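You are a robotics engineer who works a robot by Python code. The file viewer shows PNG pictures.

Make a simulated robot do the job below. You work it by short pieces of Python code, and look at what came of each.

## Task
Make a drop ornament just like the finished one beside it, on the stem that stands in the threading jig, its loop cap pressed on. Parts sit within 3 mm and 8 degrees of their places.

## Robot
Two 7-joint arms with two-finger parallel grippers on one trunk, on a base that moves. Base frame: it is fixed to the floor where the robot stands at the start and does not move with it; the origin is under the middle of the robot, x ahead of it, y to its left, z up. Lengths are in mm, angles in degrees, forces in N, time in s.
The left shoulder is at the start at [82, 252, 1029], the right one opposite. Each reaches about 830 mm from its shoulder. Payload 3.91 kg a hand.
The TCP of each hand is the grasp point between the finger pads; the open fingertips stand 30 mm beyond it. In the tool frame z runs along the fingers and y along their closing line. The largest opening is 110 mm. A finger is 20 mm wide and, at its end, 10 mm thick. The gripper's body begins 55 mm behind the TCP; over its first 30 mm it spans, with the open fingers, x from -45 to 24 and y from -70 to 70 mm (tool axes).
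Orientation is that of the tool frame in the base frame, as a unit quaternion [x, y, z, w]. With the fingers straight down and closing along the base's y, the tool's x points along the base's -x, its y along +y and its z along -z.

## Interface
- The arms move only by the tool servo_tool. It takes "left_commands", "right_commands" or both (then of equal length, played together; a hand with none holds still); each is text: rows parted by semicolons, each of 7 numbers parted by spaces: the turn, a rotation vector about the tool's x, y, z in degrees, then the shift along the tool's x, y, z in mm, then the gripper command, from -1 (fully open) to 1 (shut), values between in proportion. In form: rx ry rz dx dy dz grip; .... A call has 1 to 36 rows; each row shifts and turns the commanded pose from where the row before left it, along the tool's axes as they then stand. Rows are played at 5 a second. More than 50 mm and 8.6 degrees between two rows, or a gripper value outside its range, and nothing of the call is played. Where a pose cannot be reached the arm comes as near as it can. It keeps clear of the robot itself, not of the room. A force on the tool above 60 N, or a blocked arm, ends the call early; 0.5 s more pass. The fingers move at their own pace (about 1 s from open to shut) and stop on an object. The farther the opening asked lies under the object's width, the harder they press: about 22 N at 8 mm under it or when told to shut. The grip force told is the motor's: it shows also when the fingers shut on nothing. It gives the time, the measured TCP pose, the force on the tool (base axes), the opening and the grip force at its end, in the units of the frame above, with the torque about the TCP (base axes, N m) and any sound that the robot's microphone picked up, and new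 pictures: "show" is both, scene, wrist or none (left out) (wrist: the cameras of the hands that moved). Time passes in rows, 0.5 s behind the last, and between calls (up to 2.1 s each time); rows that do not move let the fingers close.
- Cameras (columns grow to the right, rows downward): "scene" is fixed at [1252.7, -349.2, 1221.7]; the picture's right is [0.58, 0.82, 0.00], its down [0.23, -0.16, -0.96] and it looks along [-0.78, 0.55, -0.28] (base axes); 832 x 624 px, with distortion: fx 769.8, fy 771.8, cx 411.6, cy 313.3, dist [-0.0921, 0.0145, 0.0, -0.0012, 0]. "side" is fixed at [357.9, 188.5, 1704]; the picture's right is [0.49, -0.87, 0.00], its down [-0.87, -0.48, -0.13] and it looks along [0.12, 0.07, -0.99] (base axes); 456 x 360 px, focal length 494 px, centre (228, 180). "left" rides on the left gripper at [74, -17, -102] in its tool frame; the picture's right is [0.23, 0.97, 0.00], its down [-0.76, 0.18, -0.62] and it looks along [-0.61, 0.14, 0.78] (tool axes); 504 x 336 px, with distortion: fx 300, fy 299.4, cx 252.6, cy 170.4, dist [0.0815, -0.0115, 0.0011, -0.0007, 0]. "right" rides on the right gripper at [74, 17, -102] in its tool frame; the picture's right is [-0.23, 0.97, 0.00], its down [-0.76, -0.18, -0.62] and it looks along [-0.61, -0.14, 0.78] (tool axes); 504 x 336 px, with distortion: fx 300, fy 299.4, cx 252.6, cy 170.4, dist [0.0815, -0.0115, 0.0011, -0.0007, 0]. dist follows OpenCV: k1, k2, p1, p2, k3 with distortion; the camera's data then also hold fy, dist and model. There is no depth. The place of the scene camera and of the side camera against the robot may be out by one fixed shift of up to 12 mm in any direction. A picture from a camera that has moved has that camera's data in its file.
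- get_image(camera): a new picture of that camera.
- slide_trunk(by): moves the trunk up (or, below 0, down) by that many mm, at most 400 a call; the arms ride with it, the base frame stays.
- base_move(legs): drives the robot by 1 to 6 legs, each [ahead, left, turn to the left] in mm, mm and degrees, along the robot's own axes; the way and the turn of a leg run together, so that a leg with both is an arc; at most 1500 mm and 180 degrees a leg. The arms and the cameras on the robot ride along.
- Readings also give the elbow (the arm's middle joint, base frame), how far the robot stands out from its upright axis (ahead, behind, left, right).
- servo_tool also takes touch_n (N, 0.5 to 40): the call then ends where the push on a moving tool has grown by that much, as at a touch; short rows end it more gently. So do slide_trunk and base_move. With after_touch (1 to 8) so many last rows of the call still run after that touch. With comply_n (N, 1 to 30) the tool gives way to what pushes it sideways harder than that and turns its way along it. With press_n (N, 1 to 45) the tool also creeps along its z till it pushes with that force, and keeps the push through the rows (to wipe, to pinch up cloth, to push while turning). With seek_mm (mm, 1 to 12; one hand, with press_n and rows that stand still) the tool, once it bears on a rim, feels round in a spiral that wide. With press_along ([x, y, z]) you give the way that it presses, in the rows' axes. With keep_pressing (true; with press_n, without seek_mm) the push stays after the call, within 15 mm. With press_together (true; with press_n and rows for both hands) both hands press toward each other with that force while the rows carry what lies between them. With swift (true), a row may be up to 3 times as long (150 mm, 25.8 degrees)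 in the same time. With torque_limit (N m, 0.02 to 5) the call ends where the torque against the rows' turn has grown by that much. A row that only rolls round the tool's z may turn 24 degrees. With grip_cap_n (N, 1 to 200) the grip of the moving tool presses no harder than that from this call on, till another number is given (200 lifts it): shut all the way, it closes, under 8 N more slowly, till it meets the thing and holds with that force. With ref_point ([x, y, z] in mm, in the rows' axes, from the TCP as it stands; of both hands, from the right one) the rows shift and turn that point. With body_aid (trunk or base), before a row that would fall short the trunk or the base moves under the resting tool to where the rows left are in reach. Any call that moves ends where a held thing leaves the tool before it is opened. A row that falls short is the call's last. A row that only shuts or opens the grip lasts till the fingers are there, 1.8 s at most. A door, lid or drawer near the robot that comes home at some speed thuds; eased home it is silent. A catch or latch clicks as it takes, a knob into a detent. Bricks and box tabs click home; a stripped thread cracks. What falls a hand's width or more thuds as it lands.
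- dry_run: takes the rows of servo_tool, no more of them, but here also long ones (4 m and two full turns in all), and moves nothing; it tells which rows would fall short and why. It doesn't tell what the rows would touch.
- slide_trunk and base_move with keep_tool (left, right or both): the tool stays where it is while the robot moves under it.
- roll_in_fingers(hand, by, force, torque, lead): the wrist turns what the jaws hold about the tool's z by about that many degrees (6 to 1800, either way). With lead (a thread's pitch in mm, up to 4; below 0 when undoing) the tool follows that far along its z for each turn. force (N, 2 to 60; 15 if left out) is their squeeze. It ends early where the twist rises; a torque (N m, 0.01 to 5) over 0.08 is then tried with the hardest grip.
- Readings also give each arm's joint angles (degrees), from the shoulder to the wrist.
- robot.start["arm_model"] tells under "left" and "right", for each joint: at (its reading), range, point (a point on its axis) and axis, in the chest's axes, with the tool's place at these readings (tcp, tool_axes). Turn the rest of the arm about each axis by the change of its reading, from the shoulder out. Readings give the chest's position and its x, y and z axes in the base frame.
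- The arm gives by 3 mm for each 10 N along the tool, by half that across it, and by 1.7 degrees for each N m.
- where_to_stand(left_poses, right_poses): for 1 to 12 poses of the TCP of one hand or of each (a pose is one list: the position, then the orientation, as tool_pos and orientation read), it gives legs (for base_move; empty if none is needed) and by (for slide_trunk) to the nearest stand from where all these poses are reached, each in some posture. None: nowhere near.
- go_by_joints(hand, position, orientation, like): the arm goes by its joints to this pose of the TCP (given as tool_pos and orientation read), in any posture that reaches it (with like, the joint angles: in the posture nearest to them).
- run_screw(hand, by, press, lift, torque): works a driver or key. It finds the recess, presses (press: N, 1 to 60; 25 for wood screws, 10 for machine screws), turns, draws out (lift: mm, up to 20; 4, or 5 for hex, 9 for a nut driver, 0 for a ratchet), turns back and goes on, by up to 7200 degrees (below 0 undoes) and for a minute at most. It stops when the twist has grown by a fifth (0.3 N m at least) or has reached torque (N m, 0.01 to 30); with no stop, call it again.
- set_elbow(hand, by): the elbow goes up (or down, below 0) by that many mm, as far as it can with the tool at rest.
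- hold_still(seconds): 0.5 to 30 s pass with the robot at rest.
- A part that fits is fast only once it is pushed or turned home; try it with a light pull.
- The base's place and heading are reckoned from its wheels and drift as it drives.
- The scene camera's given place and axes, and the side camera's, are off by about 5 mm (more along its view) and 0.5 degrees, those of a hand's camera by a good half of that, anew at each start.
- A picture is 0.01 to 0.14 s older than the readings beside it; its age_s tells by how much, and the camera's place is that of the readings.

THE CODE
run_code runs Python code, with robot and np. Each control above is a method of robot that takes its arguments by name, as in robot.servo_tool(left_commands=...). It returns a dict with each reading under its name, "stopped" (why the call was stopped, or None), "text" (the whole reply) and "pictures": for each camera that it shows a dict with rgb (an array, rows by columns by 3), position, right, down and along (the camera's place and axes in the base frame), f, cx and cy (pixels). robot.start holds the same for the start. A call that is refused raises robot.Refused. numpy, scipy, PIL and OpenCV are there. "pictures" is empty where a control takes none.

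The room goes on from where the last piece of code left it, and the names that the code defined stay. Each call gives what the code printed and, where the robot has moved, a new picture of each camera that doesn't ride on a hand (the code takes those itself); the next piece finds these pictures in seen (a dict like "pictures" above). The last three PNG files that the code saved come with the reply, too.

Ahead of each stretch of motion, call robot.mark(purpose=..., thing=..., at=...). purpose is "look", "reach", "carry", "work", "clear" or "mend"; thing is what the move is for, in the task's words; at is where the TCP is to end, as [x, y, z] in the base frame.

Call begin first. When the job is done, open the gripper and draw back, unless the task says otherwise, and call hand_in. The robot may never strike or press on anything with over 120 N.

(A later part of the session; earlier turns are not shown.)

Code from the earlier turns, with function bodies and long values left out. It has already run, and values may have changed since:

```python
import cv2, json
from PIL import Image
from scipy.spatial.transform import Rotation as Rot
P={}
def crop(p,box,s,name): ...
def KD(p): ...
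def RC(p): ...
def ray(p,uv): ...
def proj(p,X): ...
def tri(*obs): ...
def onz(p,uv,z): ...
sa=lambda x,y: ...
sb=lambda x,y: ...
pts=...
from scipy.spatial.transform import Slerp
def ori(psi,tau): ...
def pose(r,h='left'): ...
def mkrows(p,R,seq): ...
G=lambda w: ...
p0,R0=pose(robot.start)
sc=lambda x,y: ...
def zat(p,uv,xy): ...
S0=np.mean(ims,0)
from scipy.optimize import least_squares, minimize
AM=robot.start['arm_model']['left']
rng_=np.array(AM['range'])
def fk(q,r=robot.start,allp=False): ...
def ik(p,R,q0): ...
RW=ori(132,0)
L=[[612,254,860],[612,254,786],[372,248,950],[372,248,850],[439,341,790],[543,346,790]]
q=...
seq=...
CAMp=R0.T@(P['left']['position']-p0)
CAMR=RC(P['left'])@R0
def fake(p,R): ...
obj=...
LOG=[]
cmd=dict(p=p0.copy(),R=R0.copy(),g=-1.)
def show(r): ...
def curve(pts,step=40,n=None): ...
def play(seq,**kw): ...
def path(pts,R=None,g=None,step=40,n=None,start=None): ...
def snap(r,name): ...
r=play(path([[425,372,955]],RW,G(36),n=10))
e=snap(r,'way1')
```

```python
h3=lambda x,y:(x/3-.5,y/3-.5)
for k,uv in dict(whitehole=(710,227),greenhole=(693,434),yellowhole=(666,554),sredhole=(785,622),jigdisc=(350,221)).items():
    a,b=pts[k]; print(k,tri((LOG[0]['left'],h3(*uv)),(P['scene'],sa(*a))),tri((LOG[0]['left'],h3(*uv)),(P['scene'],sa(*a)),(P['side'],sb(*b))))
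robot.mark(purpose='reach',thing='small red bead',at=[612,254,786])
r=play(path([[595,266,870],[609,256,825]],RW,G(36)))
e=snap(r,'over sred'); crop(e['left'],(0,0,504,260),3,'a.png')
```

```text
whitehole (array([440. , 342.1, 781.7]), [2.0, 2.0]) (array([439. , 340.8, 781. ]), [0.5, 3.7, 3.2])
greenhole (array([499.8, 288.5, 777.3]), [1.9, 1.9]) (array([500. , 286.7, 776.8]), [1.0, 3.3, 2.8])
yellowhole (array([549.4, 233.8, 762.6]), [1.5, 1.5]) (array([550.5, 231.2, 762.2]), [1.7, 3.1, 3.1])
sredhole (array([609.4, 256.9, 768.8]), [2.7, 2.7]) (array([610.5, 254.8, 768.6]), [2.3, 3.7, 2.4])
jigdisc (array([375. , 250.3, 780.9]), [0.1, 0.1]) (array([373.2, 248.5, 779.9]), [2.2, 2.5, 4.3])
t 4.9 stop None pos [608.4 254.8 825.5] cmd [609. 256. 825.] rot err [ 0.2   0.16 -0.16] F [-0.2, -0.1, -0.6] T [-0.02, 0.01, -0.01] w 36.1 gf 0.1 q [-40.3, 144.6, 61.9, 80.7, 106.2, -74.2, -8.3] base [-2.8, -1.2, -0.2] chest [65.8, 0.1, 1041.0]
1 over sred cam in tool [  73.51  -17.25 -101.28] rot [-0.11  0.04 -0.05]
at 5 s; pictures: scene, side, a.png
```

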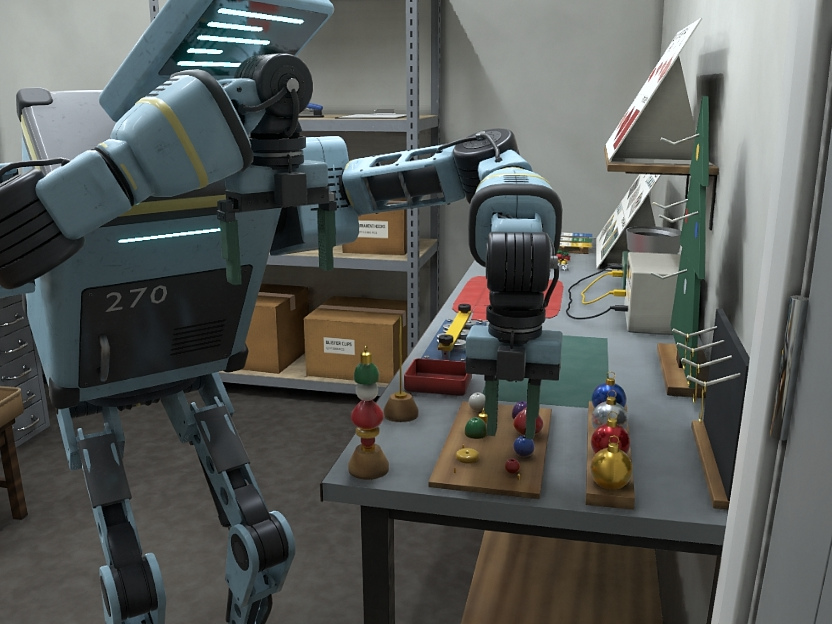

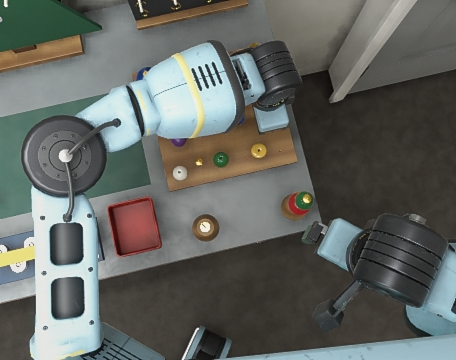

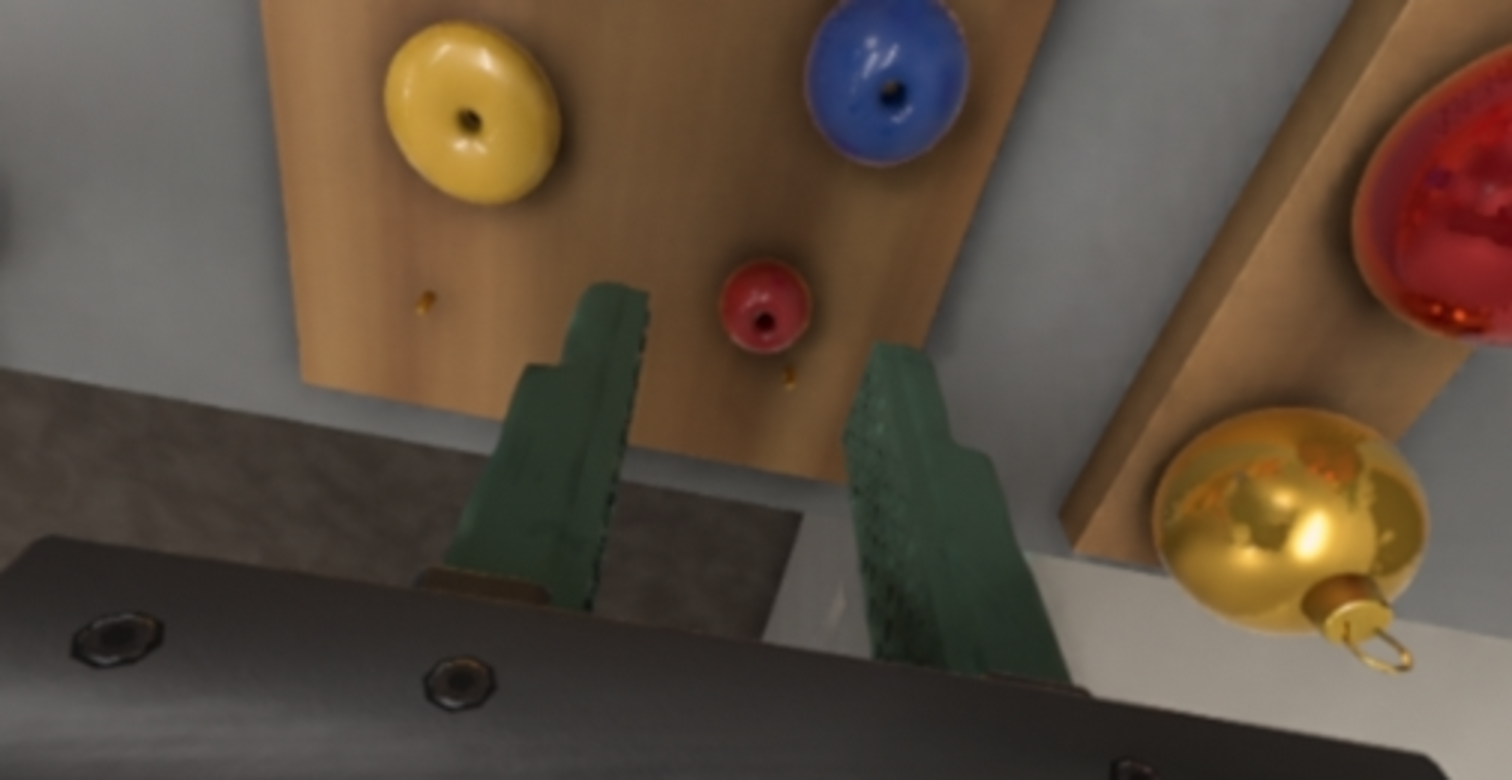

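```python
NOM=np.array([74,-17,-102.])
for e in LOG:
    Rc=RC(e['left']).T@CAMR
    print(e['name'],'tcp by cam',(e['left']['position']-Rc@NOM).round(2),'cmd',e['cmd'],'read',e['r']['left_tool_pos'],Rot.from_matrix(Rc@RW.T).as_rotvec(degrees=True).round(2))
print((P['left']['position']-R0@NOM), robot.start['pictures'].keys())
def tiles(items,name,h=12,s=10,cols=5):
    T=[]
    for p,uv,lab in items:
        im=np.clip(np.asarray(p['rgb'],np.float32),0,255); n=2*h*s
        M=np.array([[1/s,0,uv[0]-h],[0,1/s,uv[1]-h]])
        t=cv2.warpAffine(im,M,(n,n),flags=cv2.INTER_CUBIC|cv2.WARP_INVERSE_MAP); t=np.clip(t*1.2,0,255).astype(np.uint8).copy()
        c=h*s
        for a,b in [((c-25,c),(c-8,c)),((c+8,c),(c+25,c)),((c,c-25),(c,c-8)),((c,c+8),(c,c+25))]: cv2.line(t,a,b,(0,255,255),1)
        cv2.putText(t,lab,(3,14),0,.5,(255,255,255),1); t[-1]=255;t[:,-1]=255;T.append(t)
    while len(T)%cols:T.append(T[0]*0)
    Image.fromarray(np.vstack([np.hstack(T[i:i+cols]) for i in range(0,len(T),cols)])).save(name)
rb=lambda x,y:(270+x/5-.5,y/5-.5)
l2=lambda x,y:(x/2-.5,y/2-.5)
V={'S':dict(P['scene'],rgb=S0),'D':P['side'],'R':P['right'],'L':P['left'],0:LOG[0]['left'],1:LOG[1]['left']}
OB={}
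for k in ['whitehole','greenhole','yellowhole','sredhole','drophole','jigdisc','b1','b2','b3','b4','white','sred','blue']:
    OB['S',k]=sa(*pts[k][0]);OB['D',k]=sb(*pts[k][1])
OB['S','bluehole']=sa(971,536);OB['D','bluehole']=sb(526,160);OB['S','purplehole']=sa(963,362);OB['D','purplehole']=sb(168,283)
OB['S','tip']=sc(396,62);OB['D','tip']=sb(308,800)
for k,uv in dict(whitehole=(710,227),white=(713,213),greenhole=(693,434),yellowhole=(666,554),sredhole=(785,622),sred=(785,612),jigdisc=(349,221),bluehole=(836,564),purplehole=(897,298),b4=(649,93),b3=(1037,184),tip=(154,422)).items(): OB[0,k]=h3(*uv)
for k,uv in dict(yellowhole=(469,122),sredhole=(765,322),sred=(766,306),bluehole=(893,95),b1=(302,381)).items(): OB[1,k]=h3(*uv)
for k,uv in dict(yellowhole=(767,408),greenhole=(1118,147),bluehole=(1076,506)).items(): OB['R',k]=rb(*uv)
for k,uv in dict(b4=(213,100),b3=(357,272),purplehole=(265,270)).items(): OB['L',k]=l2(*uv)
it=[(V[v],uv,f'{v} {k}') for (v,k),uv in OB.items()]
tiles([x for x in it if x[2][0] in 'SD'],'a.png',h=9,cols=8)
it2=[x for x in it if x[2][0] not in 'SD']+[(V[1],h3(648,293),'fL'),(V[1],h3(874,343),'fR'),(V[1],h3(843,432),'fR2'),(V['L'],l2(270,158),'fL'),(V['L'],l2(271,230),'fL2'),(V['L'],l2(722,256),'fR'),(V['L'],l2(691,313),'fR2')]
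tiles(it2,'b.png',h=9,cols=8)
```

```text
way1 tcp by cam [423.05 370.04 956.25] cmd [425. 372. 955.] read [424.2, 371.2, 955.3] [-0.04  0.17 -0.26]
over sred tcp by cam [608.41 254.03 824.8 ] cmd [609. 256. 825.] read [608.4, 254.8, 825.5] [ 0.1   0.21 -0.21]
[ 328.1038518   499.8        1013.94820385] dict_keys(['scene', 'right', 'left', 'side'])
at 5 s; pictures: a.png, b.png
```

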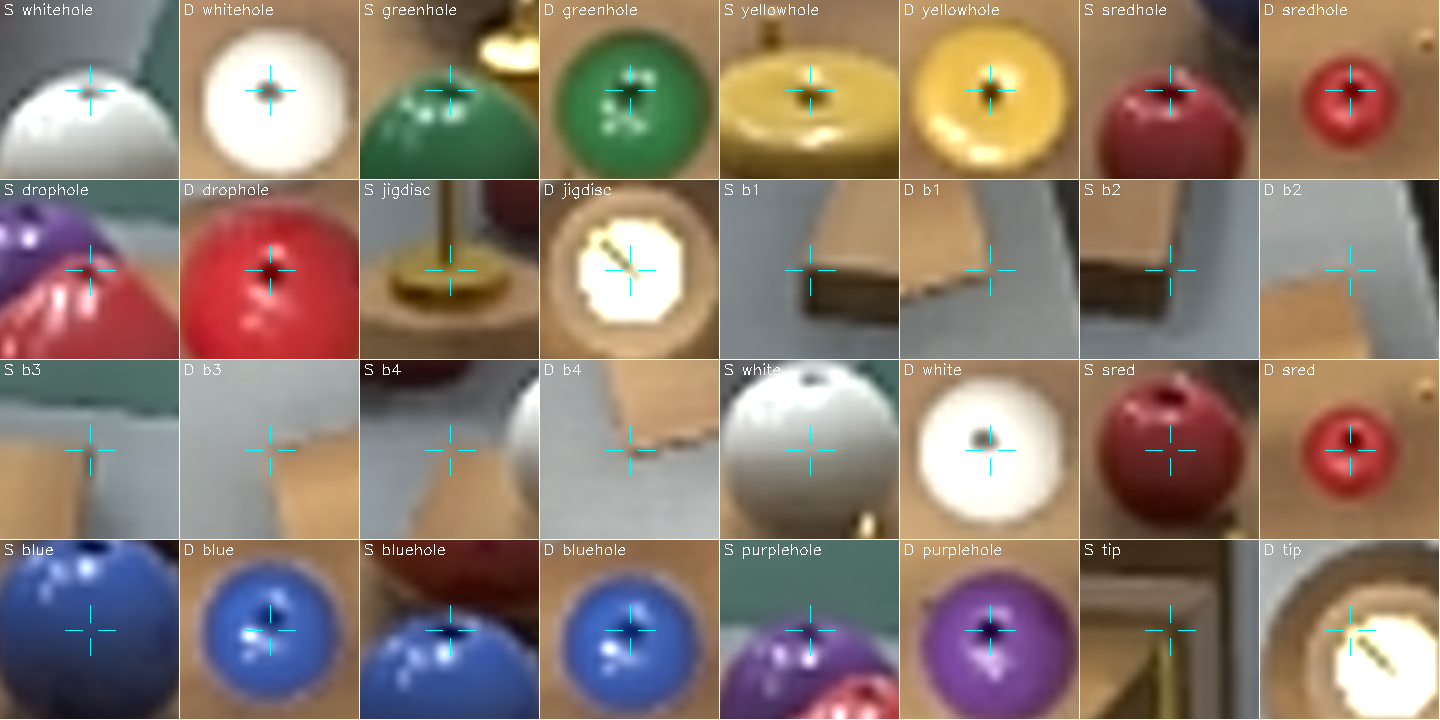

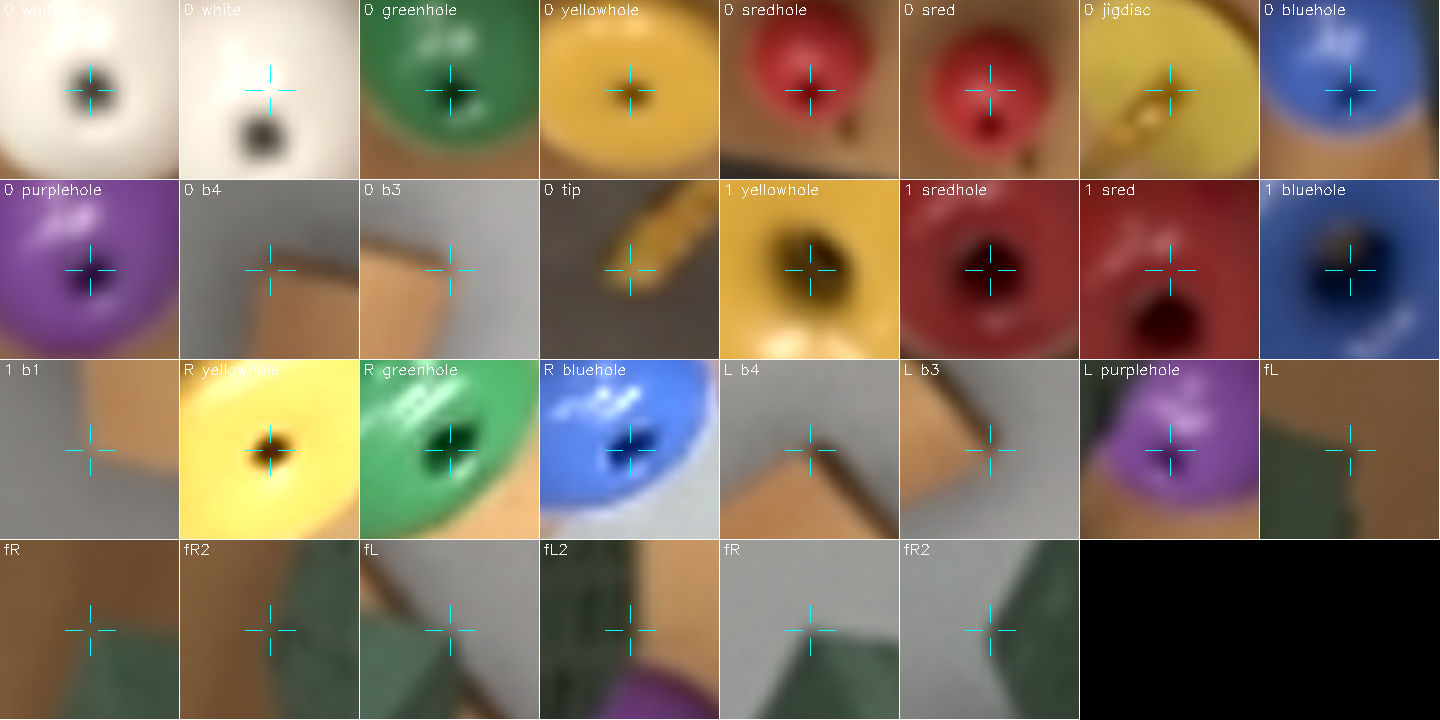

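```python
def adj(key,dx,dy): OB[key]=(OB[key][0]+dx,OB[key][1]+dy)
adj(('S','yellowhole'),.1,.5);adj(('S','jigdisc'),-.2,.3);adj(('S','b1'),-.6,-.4);adj(('S','b2'),-.1,-.3);adj(('S','b3'),0,-.7);adj(('S','b4'),-.3,-.6);adj(('S','tip'),-.4,0);adj(('D','tip'),.8,.8);adj(('S','whitehole'),.1,.2);adj(('S','sredhole'),.1,.2);adj(('S','sred'),.2,.3)
adj((0,'purplehole'),0,.5);adj((0,'whitehole'),.2,0);adj((0,'greenhole'),.3,0);adj(('L','purplehole'),0,.7);adj((1,'b1'),0,.4)
# tool-fixed points seen by the hand camera: (tool xyz, uv)
FO=[((10,-18.05,30),h3(649,293)),((10,18.05,30),h3(874,343)),((-10,18.05,30),h3(841,436)),((10,-55.1,30),l2(270,159)),((10,55.1,30),l2(722,256)),((-10,55.1,30),l2(690.5,315))]
for X,uv in FO: print(X,np.round(uv,1),proj(fake([0,0,0],np.eye(3))|dict(position=NOM),X).round(1))
it=[]
for i in (0,1):
    p,R=pose(LOG[i]['r'])
    for y in(-23,23): it.append((LOG[i]['scene'],proj(P['scene'],p+R@[-10,y,30]),f'{i} {y}'))
for y in(-60,60): it.append((V['S'],proj(P['scene'],p0+R0@[-10,y,30]),f'L {y}'))
print([x[1] for x in it])
tiles(it,'a.png',h=16,cols=4)
```

```text
(10, -18.05, 30) [215.8  97.2] [219.1  99.2]
(10, 18.05, 30) [290.8 113.8] [292.3 114.9]
(-10, 18.05, 30) [279.8 144.8] [280.6 148. ]
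(10, -55.1, 30) [134.5  79. ] [136.8  80.8]
(10, 55.1, 30) [360.5 127.5] [363.  129.6]
(-10, 55.1, 30) [344.8 157. ] [346.1 160.7]
[array([470.36082744, 295.60643063]), array([501.65199307, 297.50527323]), array([489.61952198, 442.50865772]), array([526.61673367, 446.05446359]), array([486.07264513, 240.92612475]), array([540.43795518, 233.02610909])]
at 5 s; pictures: a.png
```

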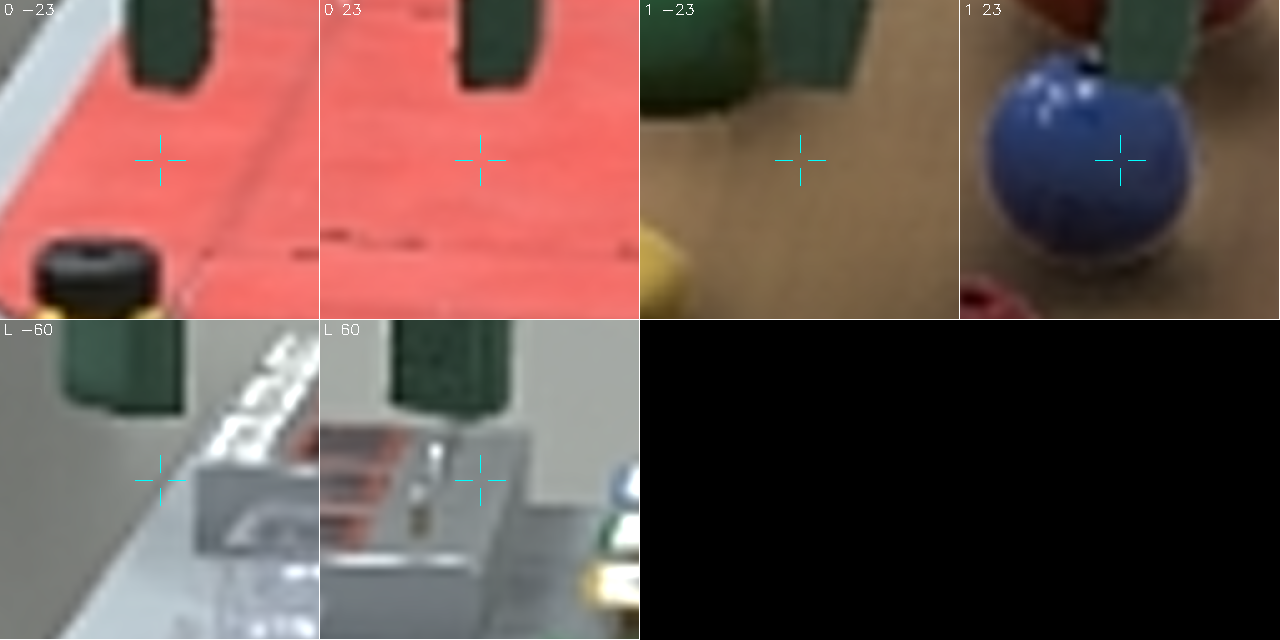

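```python
FS=[(0,(-10,-18.05,30),(473.6,289.1)),(0,(-10,18.05,30),(499.75,290.5)),(1,(-10,-18.05,30),(494.7,435.6)),(1,(-10,18.05,30),(525.3,438.4)),('L',(-10,-55.1,30),(488.6,234.3)),('L',(-10,55.1,30),(538.9,227.1))]
def prior_pose(v):
    pic,r=(P['left'],robot.start) if v=='L' else (LOG[v]['left'],LOG[v]['r'])
    p,R=pose(r); Rc=RC(pic).T@CAMR; pc=pic['position']-Rc@np.array([73.8,-17.6,-102])
    return (p+pc)/2,Rot.from_matrix([R,Rc]).mean().as_matrix()
def mk(base,pos,M): return dict(base,position=pos,right=M[0],down=M[1],along=M[2])
def rv(x): return Rot.from_rotvec(x,degrees=True).as_matrix()
def fproj(c,X):
    M=np.array([c['right'],c['down'],c['along']]);Y=(np.atleast_2d(X)-c['position'])@M.T;x=Y[:,0]/Y[:,2];y=Y[:,1]/Y[:,2];k1,k2,p1,p2,_=c.get('dist',np.zeros(5));r2=x*x+y*y;f=1+k1*r2+k2*r2*r2
    return np.column_stack([c['f']*(x*f+2*p1*x*y+p2*(r2+2*x*x))+c['cx'],c.get('fy',c['f'])*(y*f+p1*(r2+2*y*y)+2*p2*x*y)+c['cy']]).squeeze()
def BA(verbose=True):
    global CAM,PT,TP,HC
    names=sorted({k for v,k in OB if sum(kk==k for _,kk in OB)>1}); hv=['L']+sorted({v for v,k in OB if isinstance(v,int)})
    pp={v:prior_pose(v) for v in hv}
    X0=[tri(*[(V[v] if v in V else LOG[v]['left'],uv) for (v,kk),uv in OB.items() if kk==k])[0] for k in names]
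    def unpack(x):
        C={};T={}
        for i,v in enumerate('SDR'): C[v]=mk(V[v],V[v]['position']+x[6*i:6*i+3],rv(x[6*i+3:6*i+6])@RC(V[v]))
        hc=mk(P['left'],NOM+x[18:21],rv(x[21:24])@CAMR)
        for i,v in enumerate(hv):
            y=x[24+6*i:30+6*i];p=pp[v][0]+y[:3];R=rv(y[3:])@pp[v][1];T[v]=(p,R)
            C[v]=mk(V[v] if v in V else LOG[v]['left'],p+R@hc['position'],rv(x[21:24])@CAMR@R.T)
        X=dict(zip(names,x[24+6*len(hv):].reshape(-1,3))); return C,X,T,hc
    sig=np.r_[[9]*3,[.5]*3,[9]*3,[.5]*3,[3]*3,[.3]*3,[3]*3,[.3]*3,([.4]*3+[.07]*3)*len(hv)]
    def f(x):
        C,X,T,hc=unpack(x); o=[x[:len(sig)]/sig]
        for (v,k),uv in OB.items():
            if k in X:o.append((fproj(C[v],X[k])-uv)/.35)
        for Y,uv in FO:o.append((fproj(hc,np.array(Y))-uv)/1.0)
        for v,Y,uv in FS:o.append((fproj(C['S'],T[v][0]+T[v][1]@Y)-uv)/.5)
        zs=np.array([X[k][2] for k in['b1','b2','b3','b4']]);o.append((zs-zs.mean())/.2)
        return np.concatenate(o)
    s=least_squares(f,np.r_[np.zeros(len(sig)),np.ravel(X0)],loss='soft_l1',f_scale=2); CAM,PT,TP,HC=unpack(s.x)
    if verbose:
        print('cost',s.cost,len(s.fun)-len(s.x));print(s.x[:len(sig)].reshape(-1,6).round(2))
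        for k in names:print(k,PT[k].round(2),{v:(fproj(CAM[v],PT[k])-uv).round(1).tolist() for (v,kk),uv in OB.items() if kk==k})
        print([(fproj(HC,np.array(Y))-uv).round(1).tolist() for Y,uv in FO]);print([(fproj(CAM['S'],TP[v][0]+TP[v][1]@Y)-uv).round(1).tolist() for v,Y,uv in FS])
        for v in hv[1:]:print(v,'tcp-cmd',(TP[v][0]-LOG[v]['cmd']).round(2),Rot.from_matrix(TP[v][1]@RW.T).as_rotvec(degrees=True).round(2))
np.set_printoptions(suppress=True,linewidth=200)
BA()
```

```text
cost 32.60787955895161 90
[[-1.08 -0.3  -8.64  0.07  0.01 -0.22]
 [ 6.15  8.28 -5.7   0.24 -0.34 -0.34]
 [-1.09 -1.4   0.76  0.    0.1   0.07]
 [ 0.49  0.4  -3.19 -0.02 -0.02 -0.12]
 [ 0.08 -0.18 -0.09 -0.03 -0.01  0.  ]
 [ 0.11  0.05  0.    0.03 -0.01  0.  ]
 [-0.18  0.14  0.1   0.    0.    0.  ]]
b1 [574.23 152.33 746.45] {'S': [-0.2, -0.1], 'D': [-0.0, 0.0], 1: [0.1, 0.0]}
b2 [675.57 242.47 746.45] {'S': [-0.2, 0.0], 'D': [-0.1, -0.3]}
b3 [503.72 432.94 746.47] {'S': [-0.6, 0.3], 'D': [-0.3, 0.1], 0: [0.2, 0.3], 'L': [0.2, 0.0]}
b4 [404.2  343.07 746.46] {'S': [0.1, 0.2], 'D': [-0.2, -0.3], 0: [-0.3, -0.2], 'L': [-0.2, 0.2]}
blue [591.07 295.11 760.46] {'S': [0.0, -0.0], 'D': [0.0, 0.0]}
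bluehole [590.76 295.03 772.71] {'S': [0.0, 0.0], 'D': [0.1, -0.1], 0: [-0.1, 0.2], 1: [0.1, -0.1], 'R': [-0.1, 0.0]}
drophole [546.64 344.28 785.21] {'S': [0.2, -0.0], 'D': [0.1, 0.2]}
greenhole [504.76 284.91 769.67] {'S': [0.2, 0.1], 'D': [0.2, 0.2], 0: [0.0, 0.2], 'R': [0.1, -0.2]}
jigdisc [376.19 246.68 772.49] {'S': [-0.2, -0.3], 'D': [0.6, 0.0], 0: [0.3, -0.2]}
purplehole [501.   376.53 770.26] {'S': [0.2, -0.1], 'D': [-0.0, -0.2], 0: [-0.0, 0.0], 'L': [-0.1, -0.3]}
sred [615.97 252.6  754.85] {'S': [0.0, -0.1], 'D': [-0.1, 0.1], 0: [0.2, -0.4], 1: [-0.1, 0.2]}
sredhole [615.59 252.57 762.59] {'S': [0.1, -0.0], 'D': [0.1, 0.2], 0: [0.1, -0.0], 1: [-0.0, 0.0]}
tip [376.1  248.24 893.4 ] {'S': [0.2, 0.6], 'D': [-0.4, -0.3], 0: [-0.2, 0.1]}
white [442.89 340.33 760.83] {'S': [0.1, 0.0], 'D': [-0.0, -0.1], 0: [-0.1, -0.0]}
whitehole [443.06 340.07 772.56] {'S': [-0.1, -0.0], 'D': [0.1, 0.1], 0: [0.2, -0.0]}
yellowhole [555.45 228.97 755.42] {'S': [0.3, 0.2], 'D': [-0.0, 0.2], 0: [0.1, 0.2], 1: [-0.1, -0.1], 'R': [0.0, 0.2]}
[[2.6, 0.1], [-0.5, -1.2], [-0.8, 0.5], [3.1, 0.3], [-0.7, -0.5], [-1.3, 0.7]]
[[0.7, -0.4], [-0.8, -0.4], [0.5, 0.1], [-1.0, -0.0], [0.1, -0.2], [-0.1, -0.2]]
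0 tcp-cmd [-1.11 -1.06  0.78] [ 0.11  0.15 -0.28]
1 tcp-cmd [-0.62 -1.17  0.25] [ 0.15  0.19 -0.18]
at 5 s; pictures: none, as the robot has not moved
```

```python
OFF=np.array([-0.7,-1.15,0.3])
robot.mark(purpose='reach',thing='small red bead',at=[615.8,252.6,778.5])
t=np.array([615.8,252.6,778.5])-OFF
r=play(path([t+[0,0,22],t],step=18))
e=snap(r,'at sred'); crop(e['left'],(180,70,330,180),7,'a.png'); crop(e['scene'],(470,430,560,495),10,'b.png')
print(fproj(HC,[[0,0,23.7],[0,0,15.9]]), (fproj(HC,[[0,0,23.7],[0,0,15.9]])-[179.5,69.5])*7)
```

```text
t 6.1 stop None pos [615.2 253.6 777.7] cmd [616.5 253.8 778.2] rot err [ 0.15  0.06 -0.05] F [-0.5, 0.3, 0.5] T [0.01, -0.01, -0.02] w 36.1 gf 0.1 q [-45.2, 146.7, 60.4, 77.2, 104.8, -69.6, -9.2] base [-2.8, -1.2, -0.2] chest [65.7, 0.2, 1041.0]
2 at sred cam in tool [  73.02  -18.01 -102.53] rot [-0.18  0.05 -0.03]
[[250.48352998 129.07849592]
 [250.43485002 137.5447068 ]] [[496.88470988 417.04947145]
 [496.54395016 476.31294757]]
at 6 s; pictures: scene, side, a.png, b.png
```

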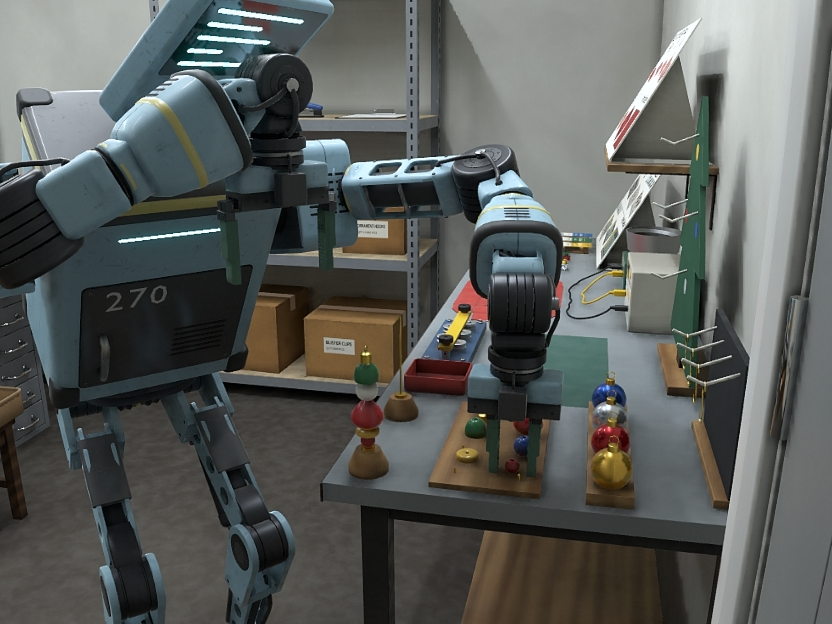

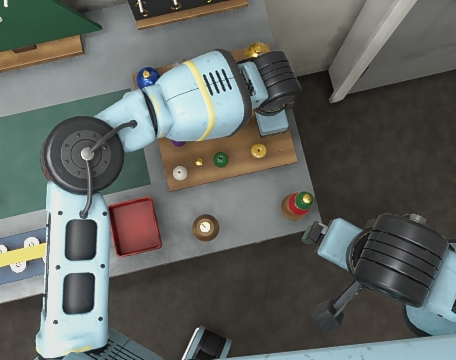

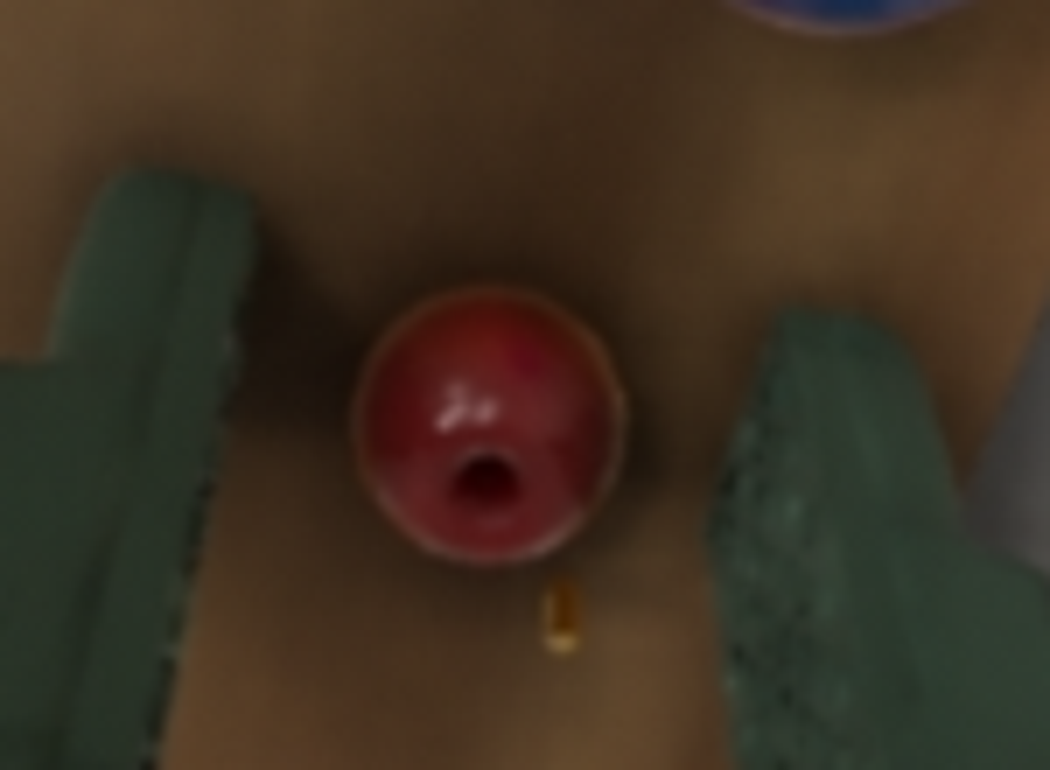

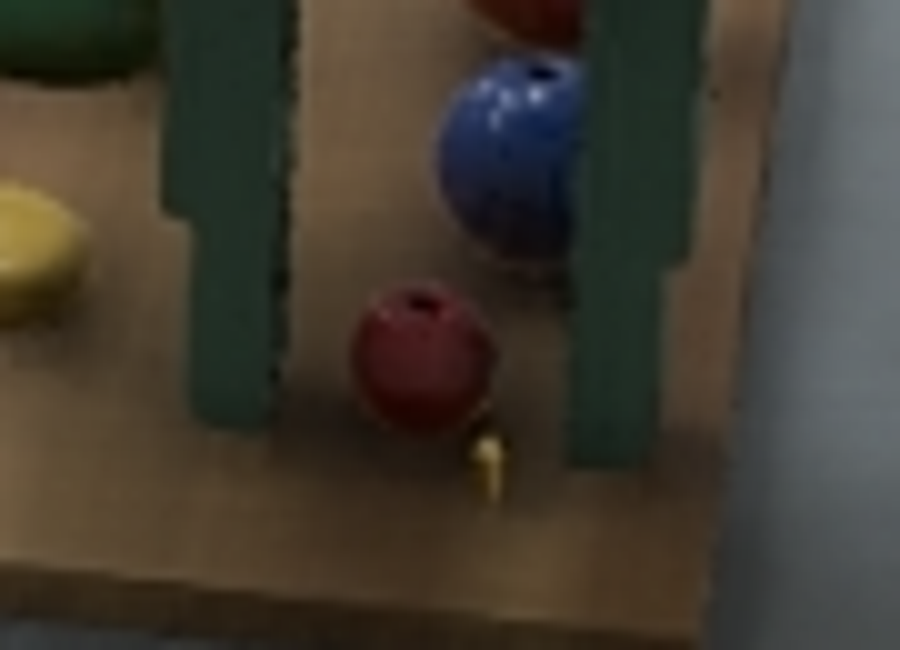

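```python
robot.mark(purpose='reach',thing='small red bead',at=[615.8,252.6,778.5])
r=play([(cmd['p'],RW,g) for g in [G(26),G(20),G(14),G(8),G(8)]],grip_cap_n=16)
e=snap(r,'grip sred'); crop(e['left'],(180,70,330,180),7,'a.png'); crop(e['scene'],(470,430,560,495),10,'b.png')
```

```text
t 7.9 stop None pos [615.1 253.5 777.8] cmd [616.5 253.8 778.2] rot err [ 0.09  0.21 -0.16] F [0.3, -0.9, 0.4] T [-0.02, 0.02, 0.02] w 17.6 gf 12.9 q [-45.1, 146.7, 60.4, 77.3, 104.7, -69.6, -9.2] base [-2.8, -1.2, -0.2] chest [65.8, 0.2, 1040.9]
3 grip sred cam in tool [  73.01  -18.48 -102.3 ] rot [-0.    0.11  0.07]
at 8 s; pictures: scene, side, a.png, b.png
```

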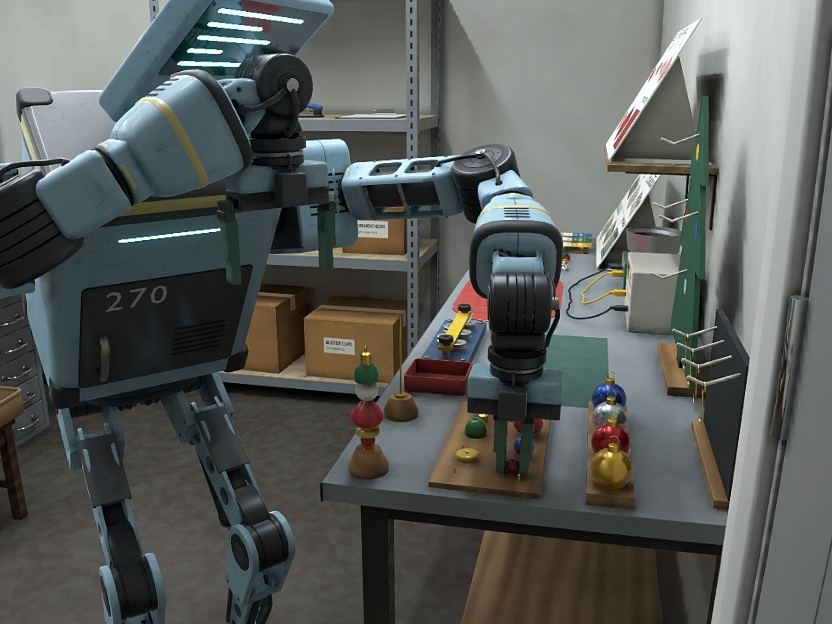

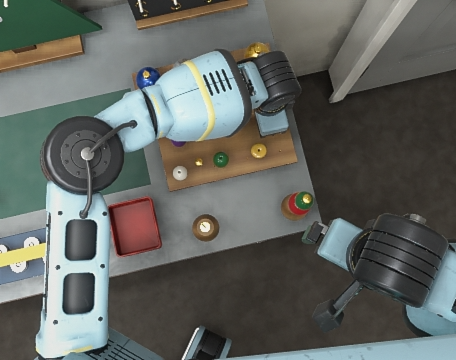

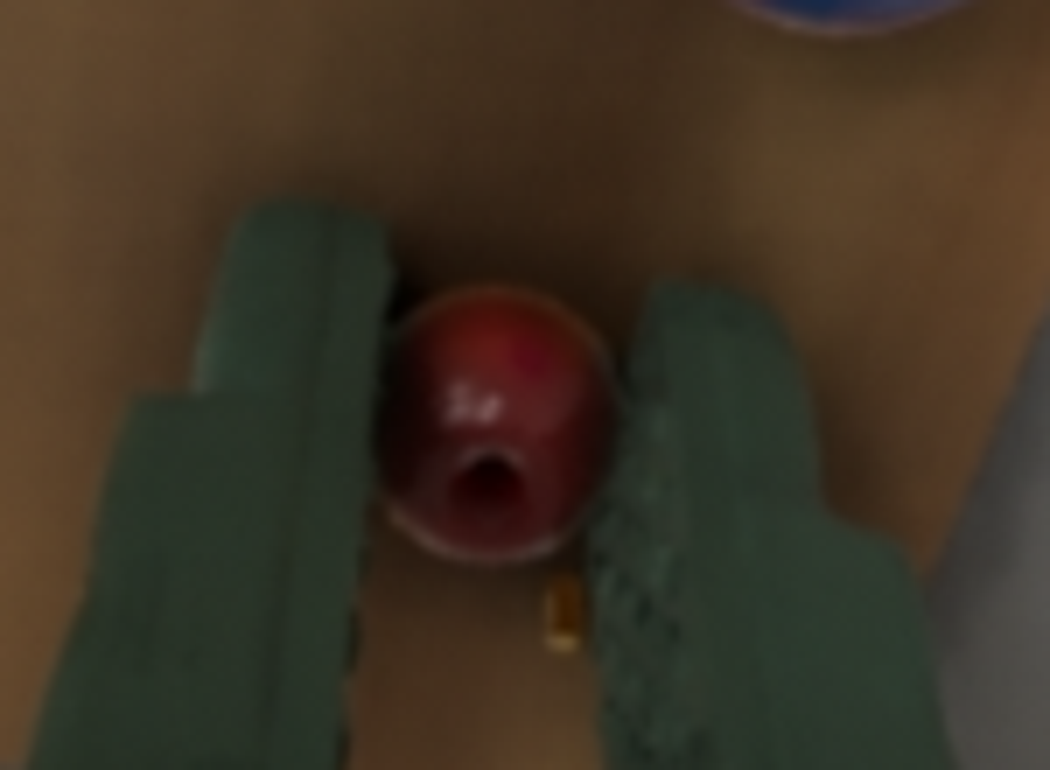

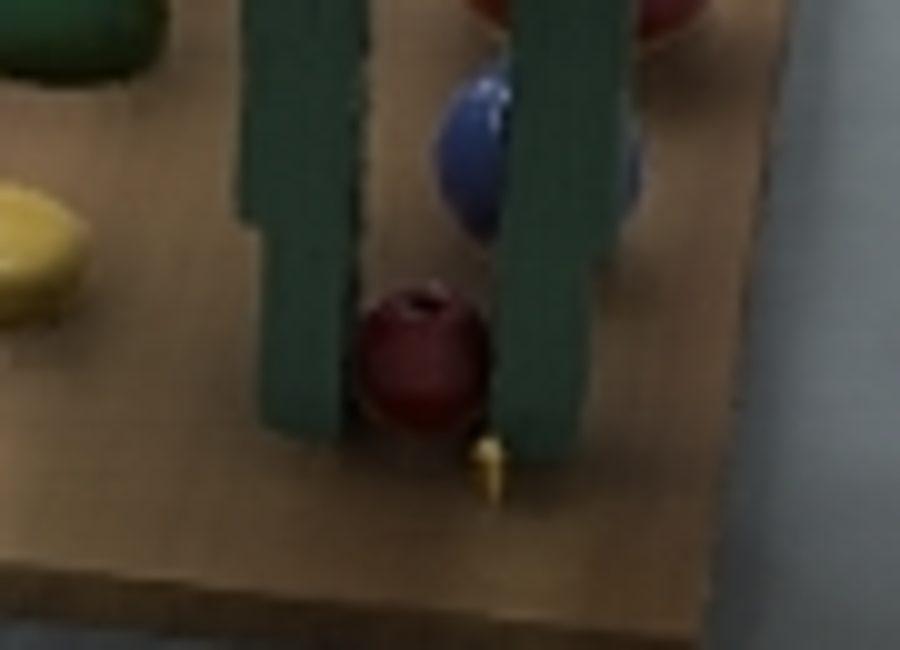

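```python
robot.mark(purpose='carry',thing='small red bead',at=[376.1,248.2,944])
c=cmd['p'].copy(); t=np.array([376.1,248.2,944])-OFF
seq=[(c+[0,0,z],RW,cmd['g']) for z in (2,6,12)]+path([c+[0,0,90],[500,251,950],t],start=c+[0,0,12],step=42)
r=play(seq+[seq[-1]])
e=snap(r,'sred hover'); crop(e['left'],(180,20,330,170),6,'a.png'); crop(e['scene'],(365,270,435,350),11,'b.png')
```

```text
t 11.4 stop None pos [376.5 248.1 942.5] cmd [376.8 249.4 943.7] rot err [ 0.09  0.21 -0.16] F [0.0, 1.0, 1.1] T [-0.01, 0.0, -0.01] w 17.6 gf 12.9 q [-13.2, 121.4, 63.6, 132.8, 113.1, -84.5, 19.8] base [-2.8, -1.2, -0.2] chest [65.9, -0.6, 1040.1]
4 sred hover cam in tool [  73.69  -19.09 -103.2 ] rot [ 0.05  0.07 -0.07]
at 11 s; pictures: scene, side, a.png, b.png
```

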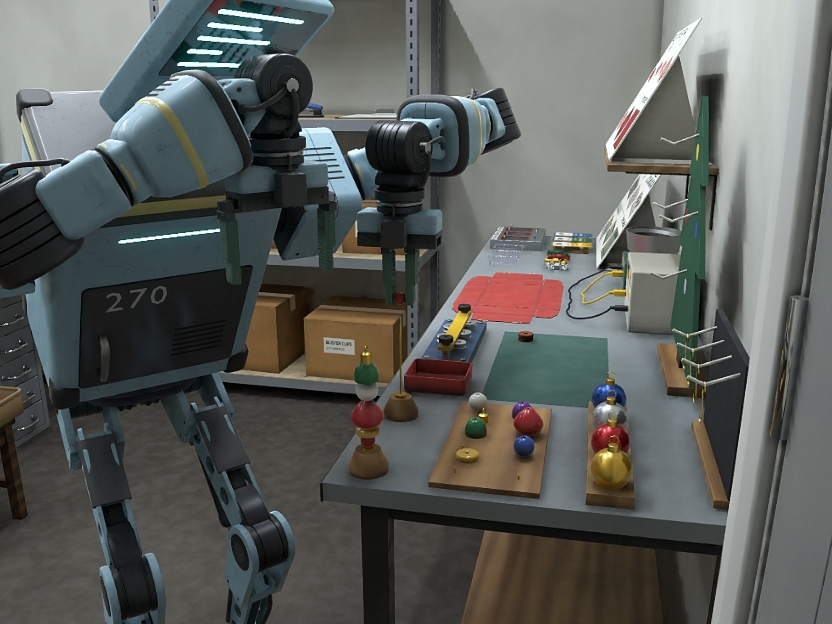

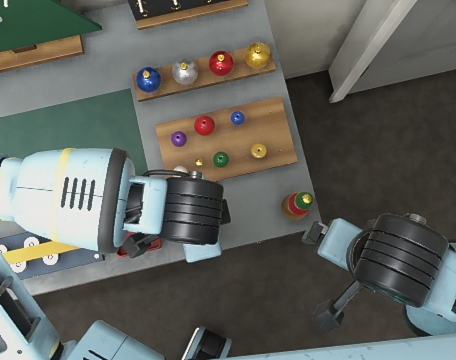

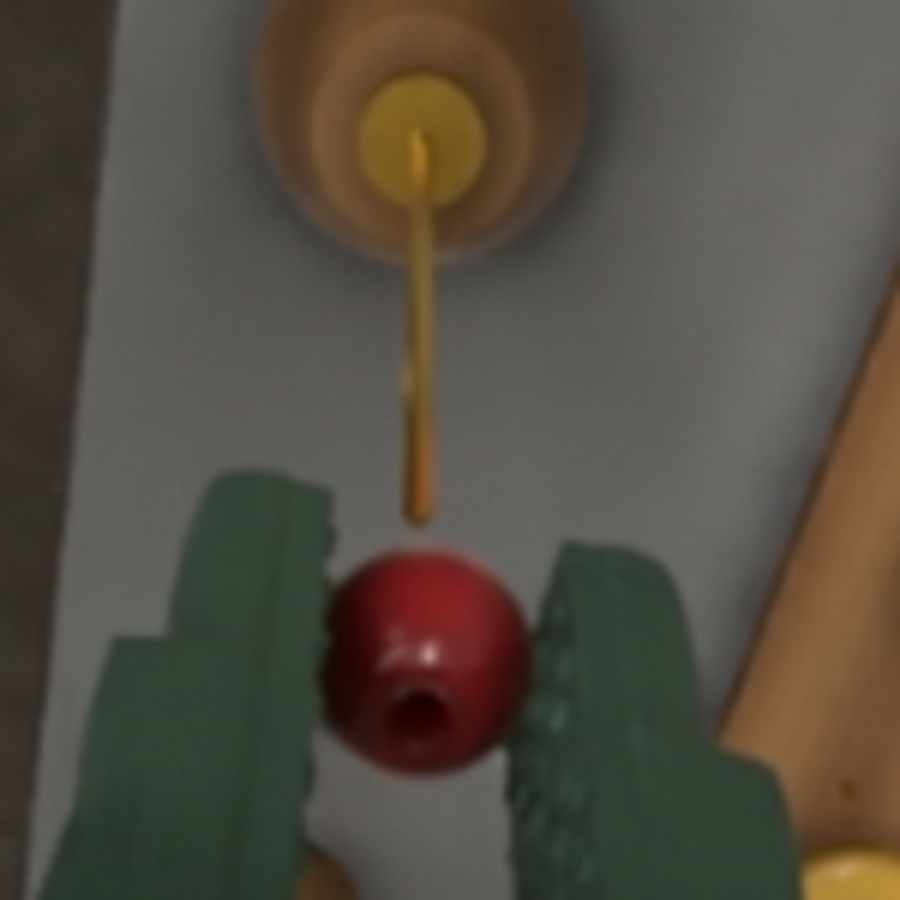

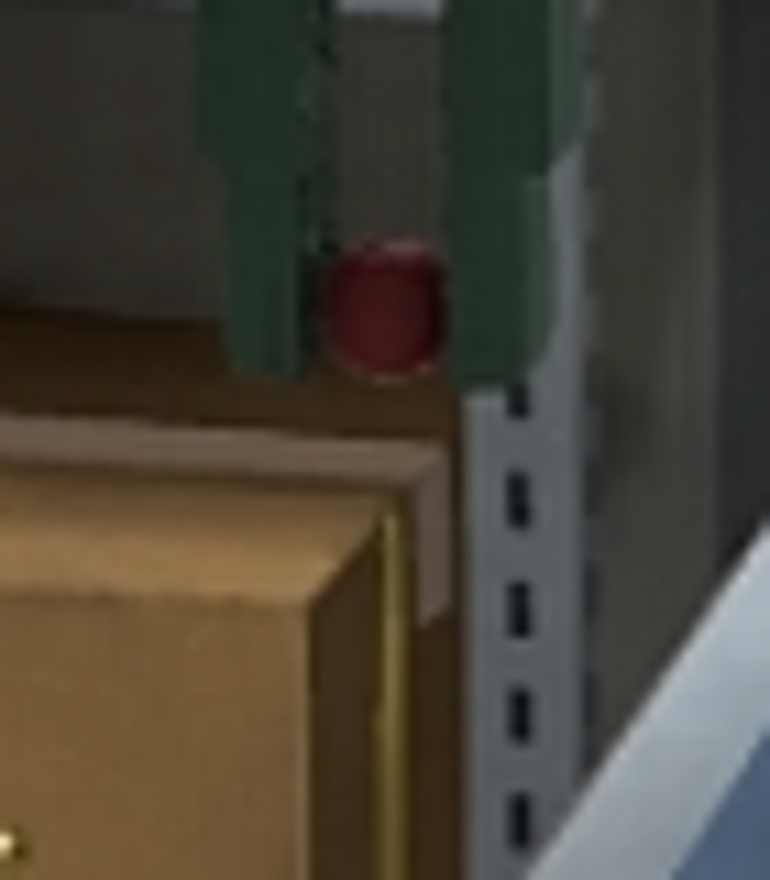

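```python
U=lambda x0,y0,s:(lambda x,y:(x0+x/s-.5,y0+y/s-.5))
h7=U(180,70,7);h6=U(180,20,6);s11=U(365,270,11)
OB[2,'sred']=h7(490,425);OB[2,'sredhole']=h7(487,483)
OB[4,'tip']=h6(419,513);OB[4,'jigdisc']=h6(422,144);OB['S','tip']=s11(391,510)
crop(e['left'],(0,0,504,260),3,'a.png')
it=[(e['left'],OB[4,'tip'],'tip'),(e['left'],OB[4,'jigdisc'],'disc'),(e['left'],h6(421,714),'hole'),(e['scene'],OB['S','tip'],'tip'),(e['scene'],s11(386,311),'bead'),(V[0],OB[0,'tip'],'tip0')]
tiles(it,'b.png',h=13,s=15,cols=3)
BA()
```

```text
cost 31.323092459593255 98
[[-0.49 -1.74 -7.    0.13 -0.01 -0.21]
 [ 6.68  4.03 -6.06  0.15 -0.11 -0.32]
 [-1.19 -1.57  0.6  -0.    0.1   0.08]
 [ 0.35  0.67 -3.18 -0.08  0.03 -0.09]
 [ 0.01 -0.18 -0.1  -0.02 -0.    0.  ]
 [ 0.02 -0.06 -0.    0.02 -0.02  0.  ]
 [-0.41 -0.02  0.   -0.    0.01  0.  ]
 [ 0.25  0.05  0.09  0.   -0.    0.  ]
 [ 0.1   0.24  0.02  0.01  0.01 -0.  ]]
b1 [574.04 152.05 746.16] {'S': [-0.1, -0.1], 'D': [0.0, 0.1], 1: [0.1, 0.0]}
b2 [675.44 242.39 746.16] {'S': [-0.2, 0.0], 'D': [-0.1, -0.3]}
b3 [503.59 432.81 746.18] {'S': [-0.7, 0.3], 'D': [-0.3, 0.1], 0: [0.2, 0.3], 'L': [0.2, 0.0]}
b4 [404.05 342.84 746.16] {'S': [0.1, 0.2], 'D': [-0.2, -0.4], 0: [-0.3, -0.2], 'L': [-0.2, 0.2]}
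blue [590.96 294.95 760.23] {'S': [0.0, -0.0], 'D': [0.0, 0.0]}
bluehole [590.63 294.89 772.46] {'S': [0.0, 0.0], 'D': [0.1, -0.1], 0: [-0.1, 0.2], 1: [0.0, -0.1], 'R': [-0.1, 0.0]}
drophole [546.57 344.06 785.06] {'S': [0.2, -0.0], 'D': [0.1, 0.2]}
greenhole [504.61 284.71 769.45] {'S': [0.2, 0.1], 'D': [0.2, 0.2], 0: [0.0, 0.2], 'R': [0.0, -0.2]}
jigdisc [376.14 246.31 772.29] {'S': [-0.1, -0.3], 'D': [0.6, 0.0], 0: [0.3, -0.1], 4: [-0.1, -0.1]}
purplehole [500.88 376.37 770.02] {'S': [0.2, -0.0], 'D': [-0.1, -0.2], 0: [-0.0, 0.0], 'L': [-0.1, -0.3]}
sred [615.74 252.45 754.52] {'S': [-0.0, -0.1], 'D': [-0.1, 0.1], 0: [0.2, -0.5], 1: [-0.1, 0.1], 2: [0.1, 0.1]}
sredhole [615.45 252.41 762.35] {'S': [0.1, -0.0], 'D': [0.1, 0.2], 0: [0.2, -0.0], 1: [-0.0, 0.1], 2: [-0.0, -0.0]}
tip [376.1  247.05 892.22] {'S': [-0.1, 0.5], 'D': [-0.2, -0.2], 0: [-0.2, 0.0], 4: [0.2, 0.1]}
white [442.75 340.12 760.56] {'S': [0.1, 0.0], 'D': [-0.0, -0.1], 0: [-0.1, -0.0]}
whitehole [442.93 339.86 772.31] {'S': [-0.1, -0.0], 'D': [0.1, 0.1], 0: [0.1, 0.0]}
yellowhole [555.27 228.77 755.17] {'S': [0.3, 0.2], 'D': [-0.0, 0.2], 0: [0.1, 0.2], 1: [-0.1, -0.1], 'R': [-0.0, 0.2]}
[[2.4, -0.0], [-0.6, -1.2], [-1.0, 0.5], [2.9, 0.1], [-0.7, -0.5], [-1.3, 0.8]]
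[[0.8, -0.4], [-0.7, -0.4], [0.5, 0.0], [-1.0, -0.1], [0.3, -0.2], [-0.1, -0.2]]
0 tcp-cmd [-1.2  -1.17  0.77] [ 0.1   0.14 -0.28]
1 tcp-cmd [-0.85 -1.33  0.15] [ 0.14  0.2  -0.18]
2 tcp-cmd [-1.04 -0.68 -0.14] [ 0.07  0.1  -0.07]
4 tcp-cmd [-0.66 -1.61 -0.52] [ 0.09  0.18 -0.19]
at 11 s; pictures: a.png, b.png
```

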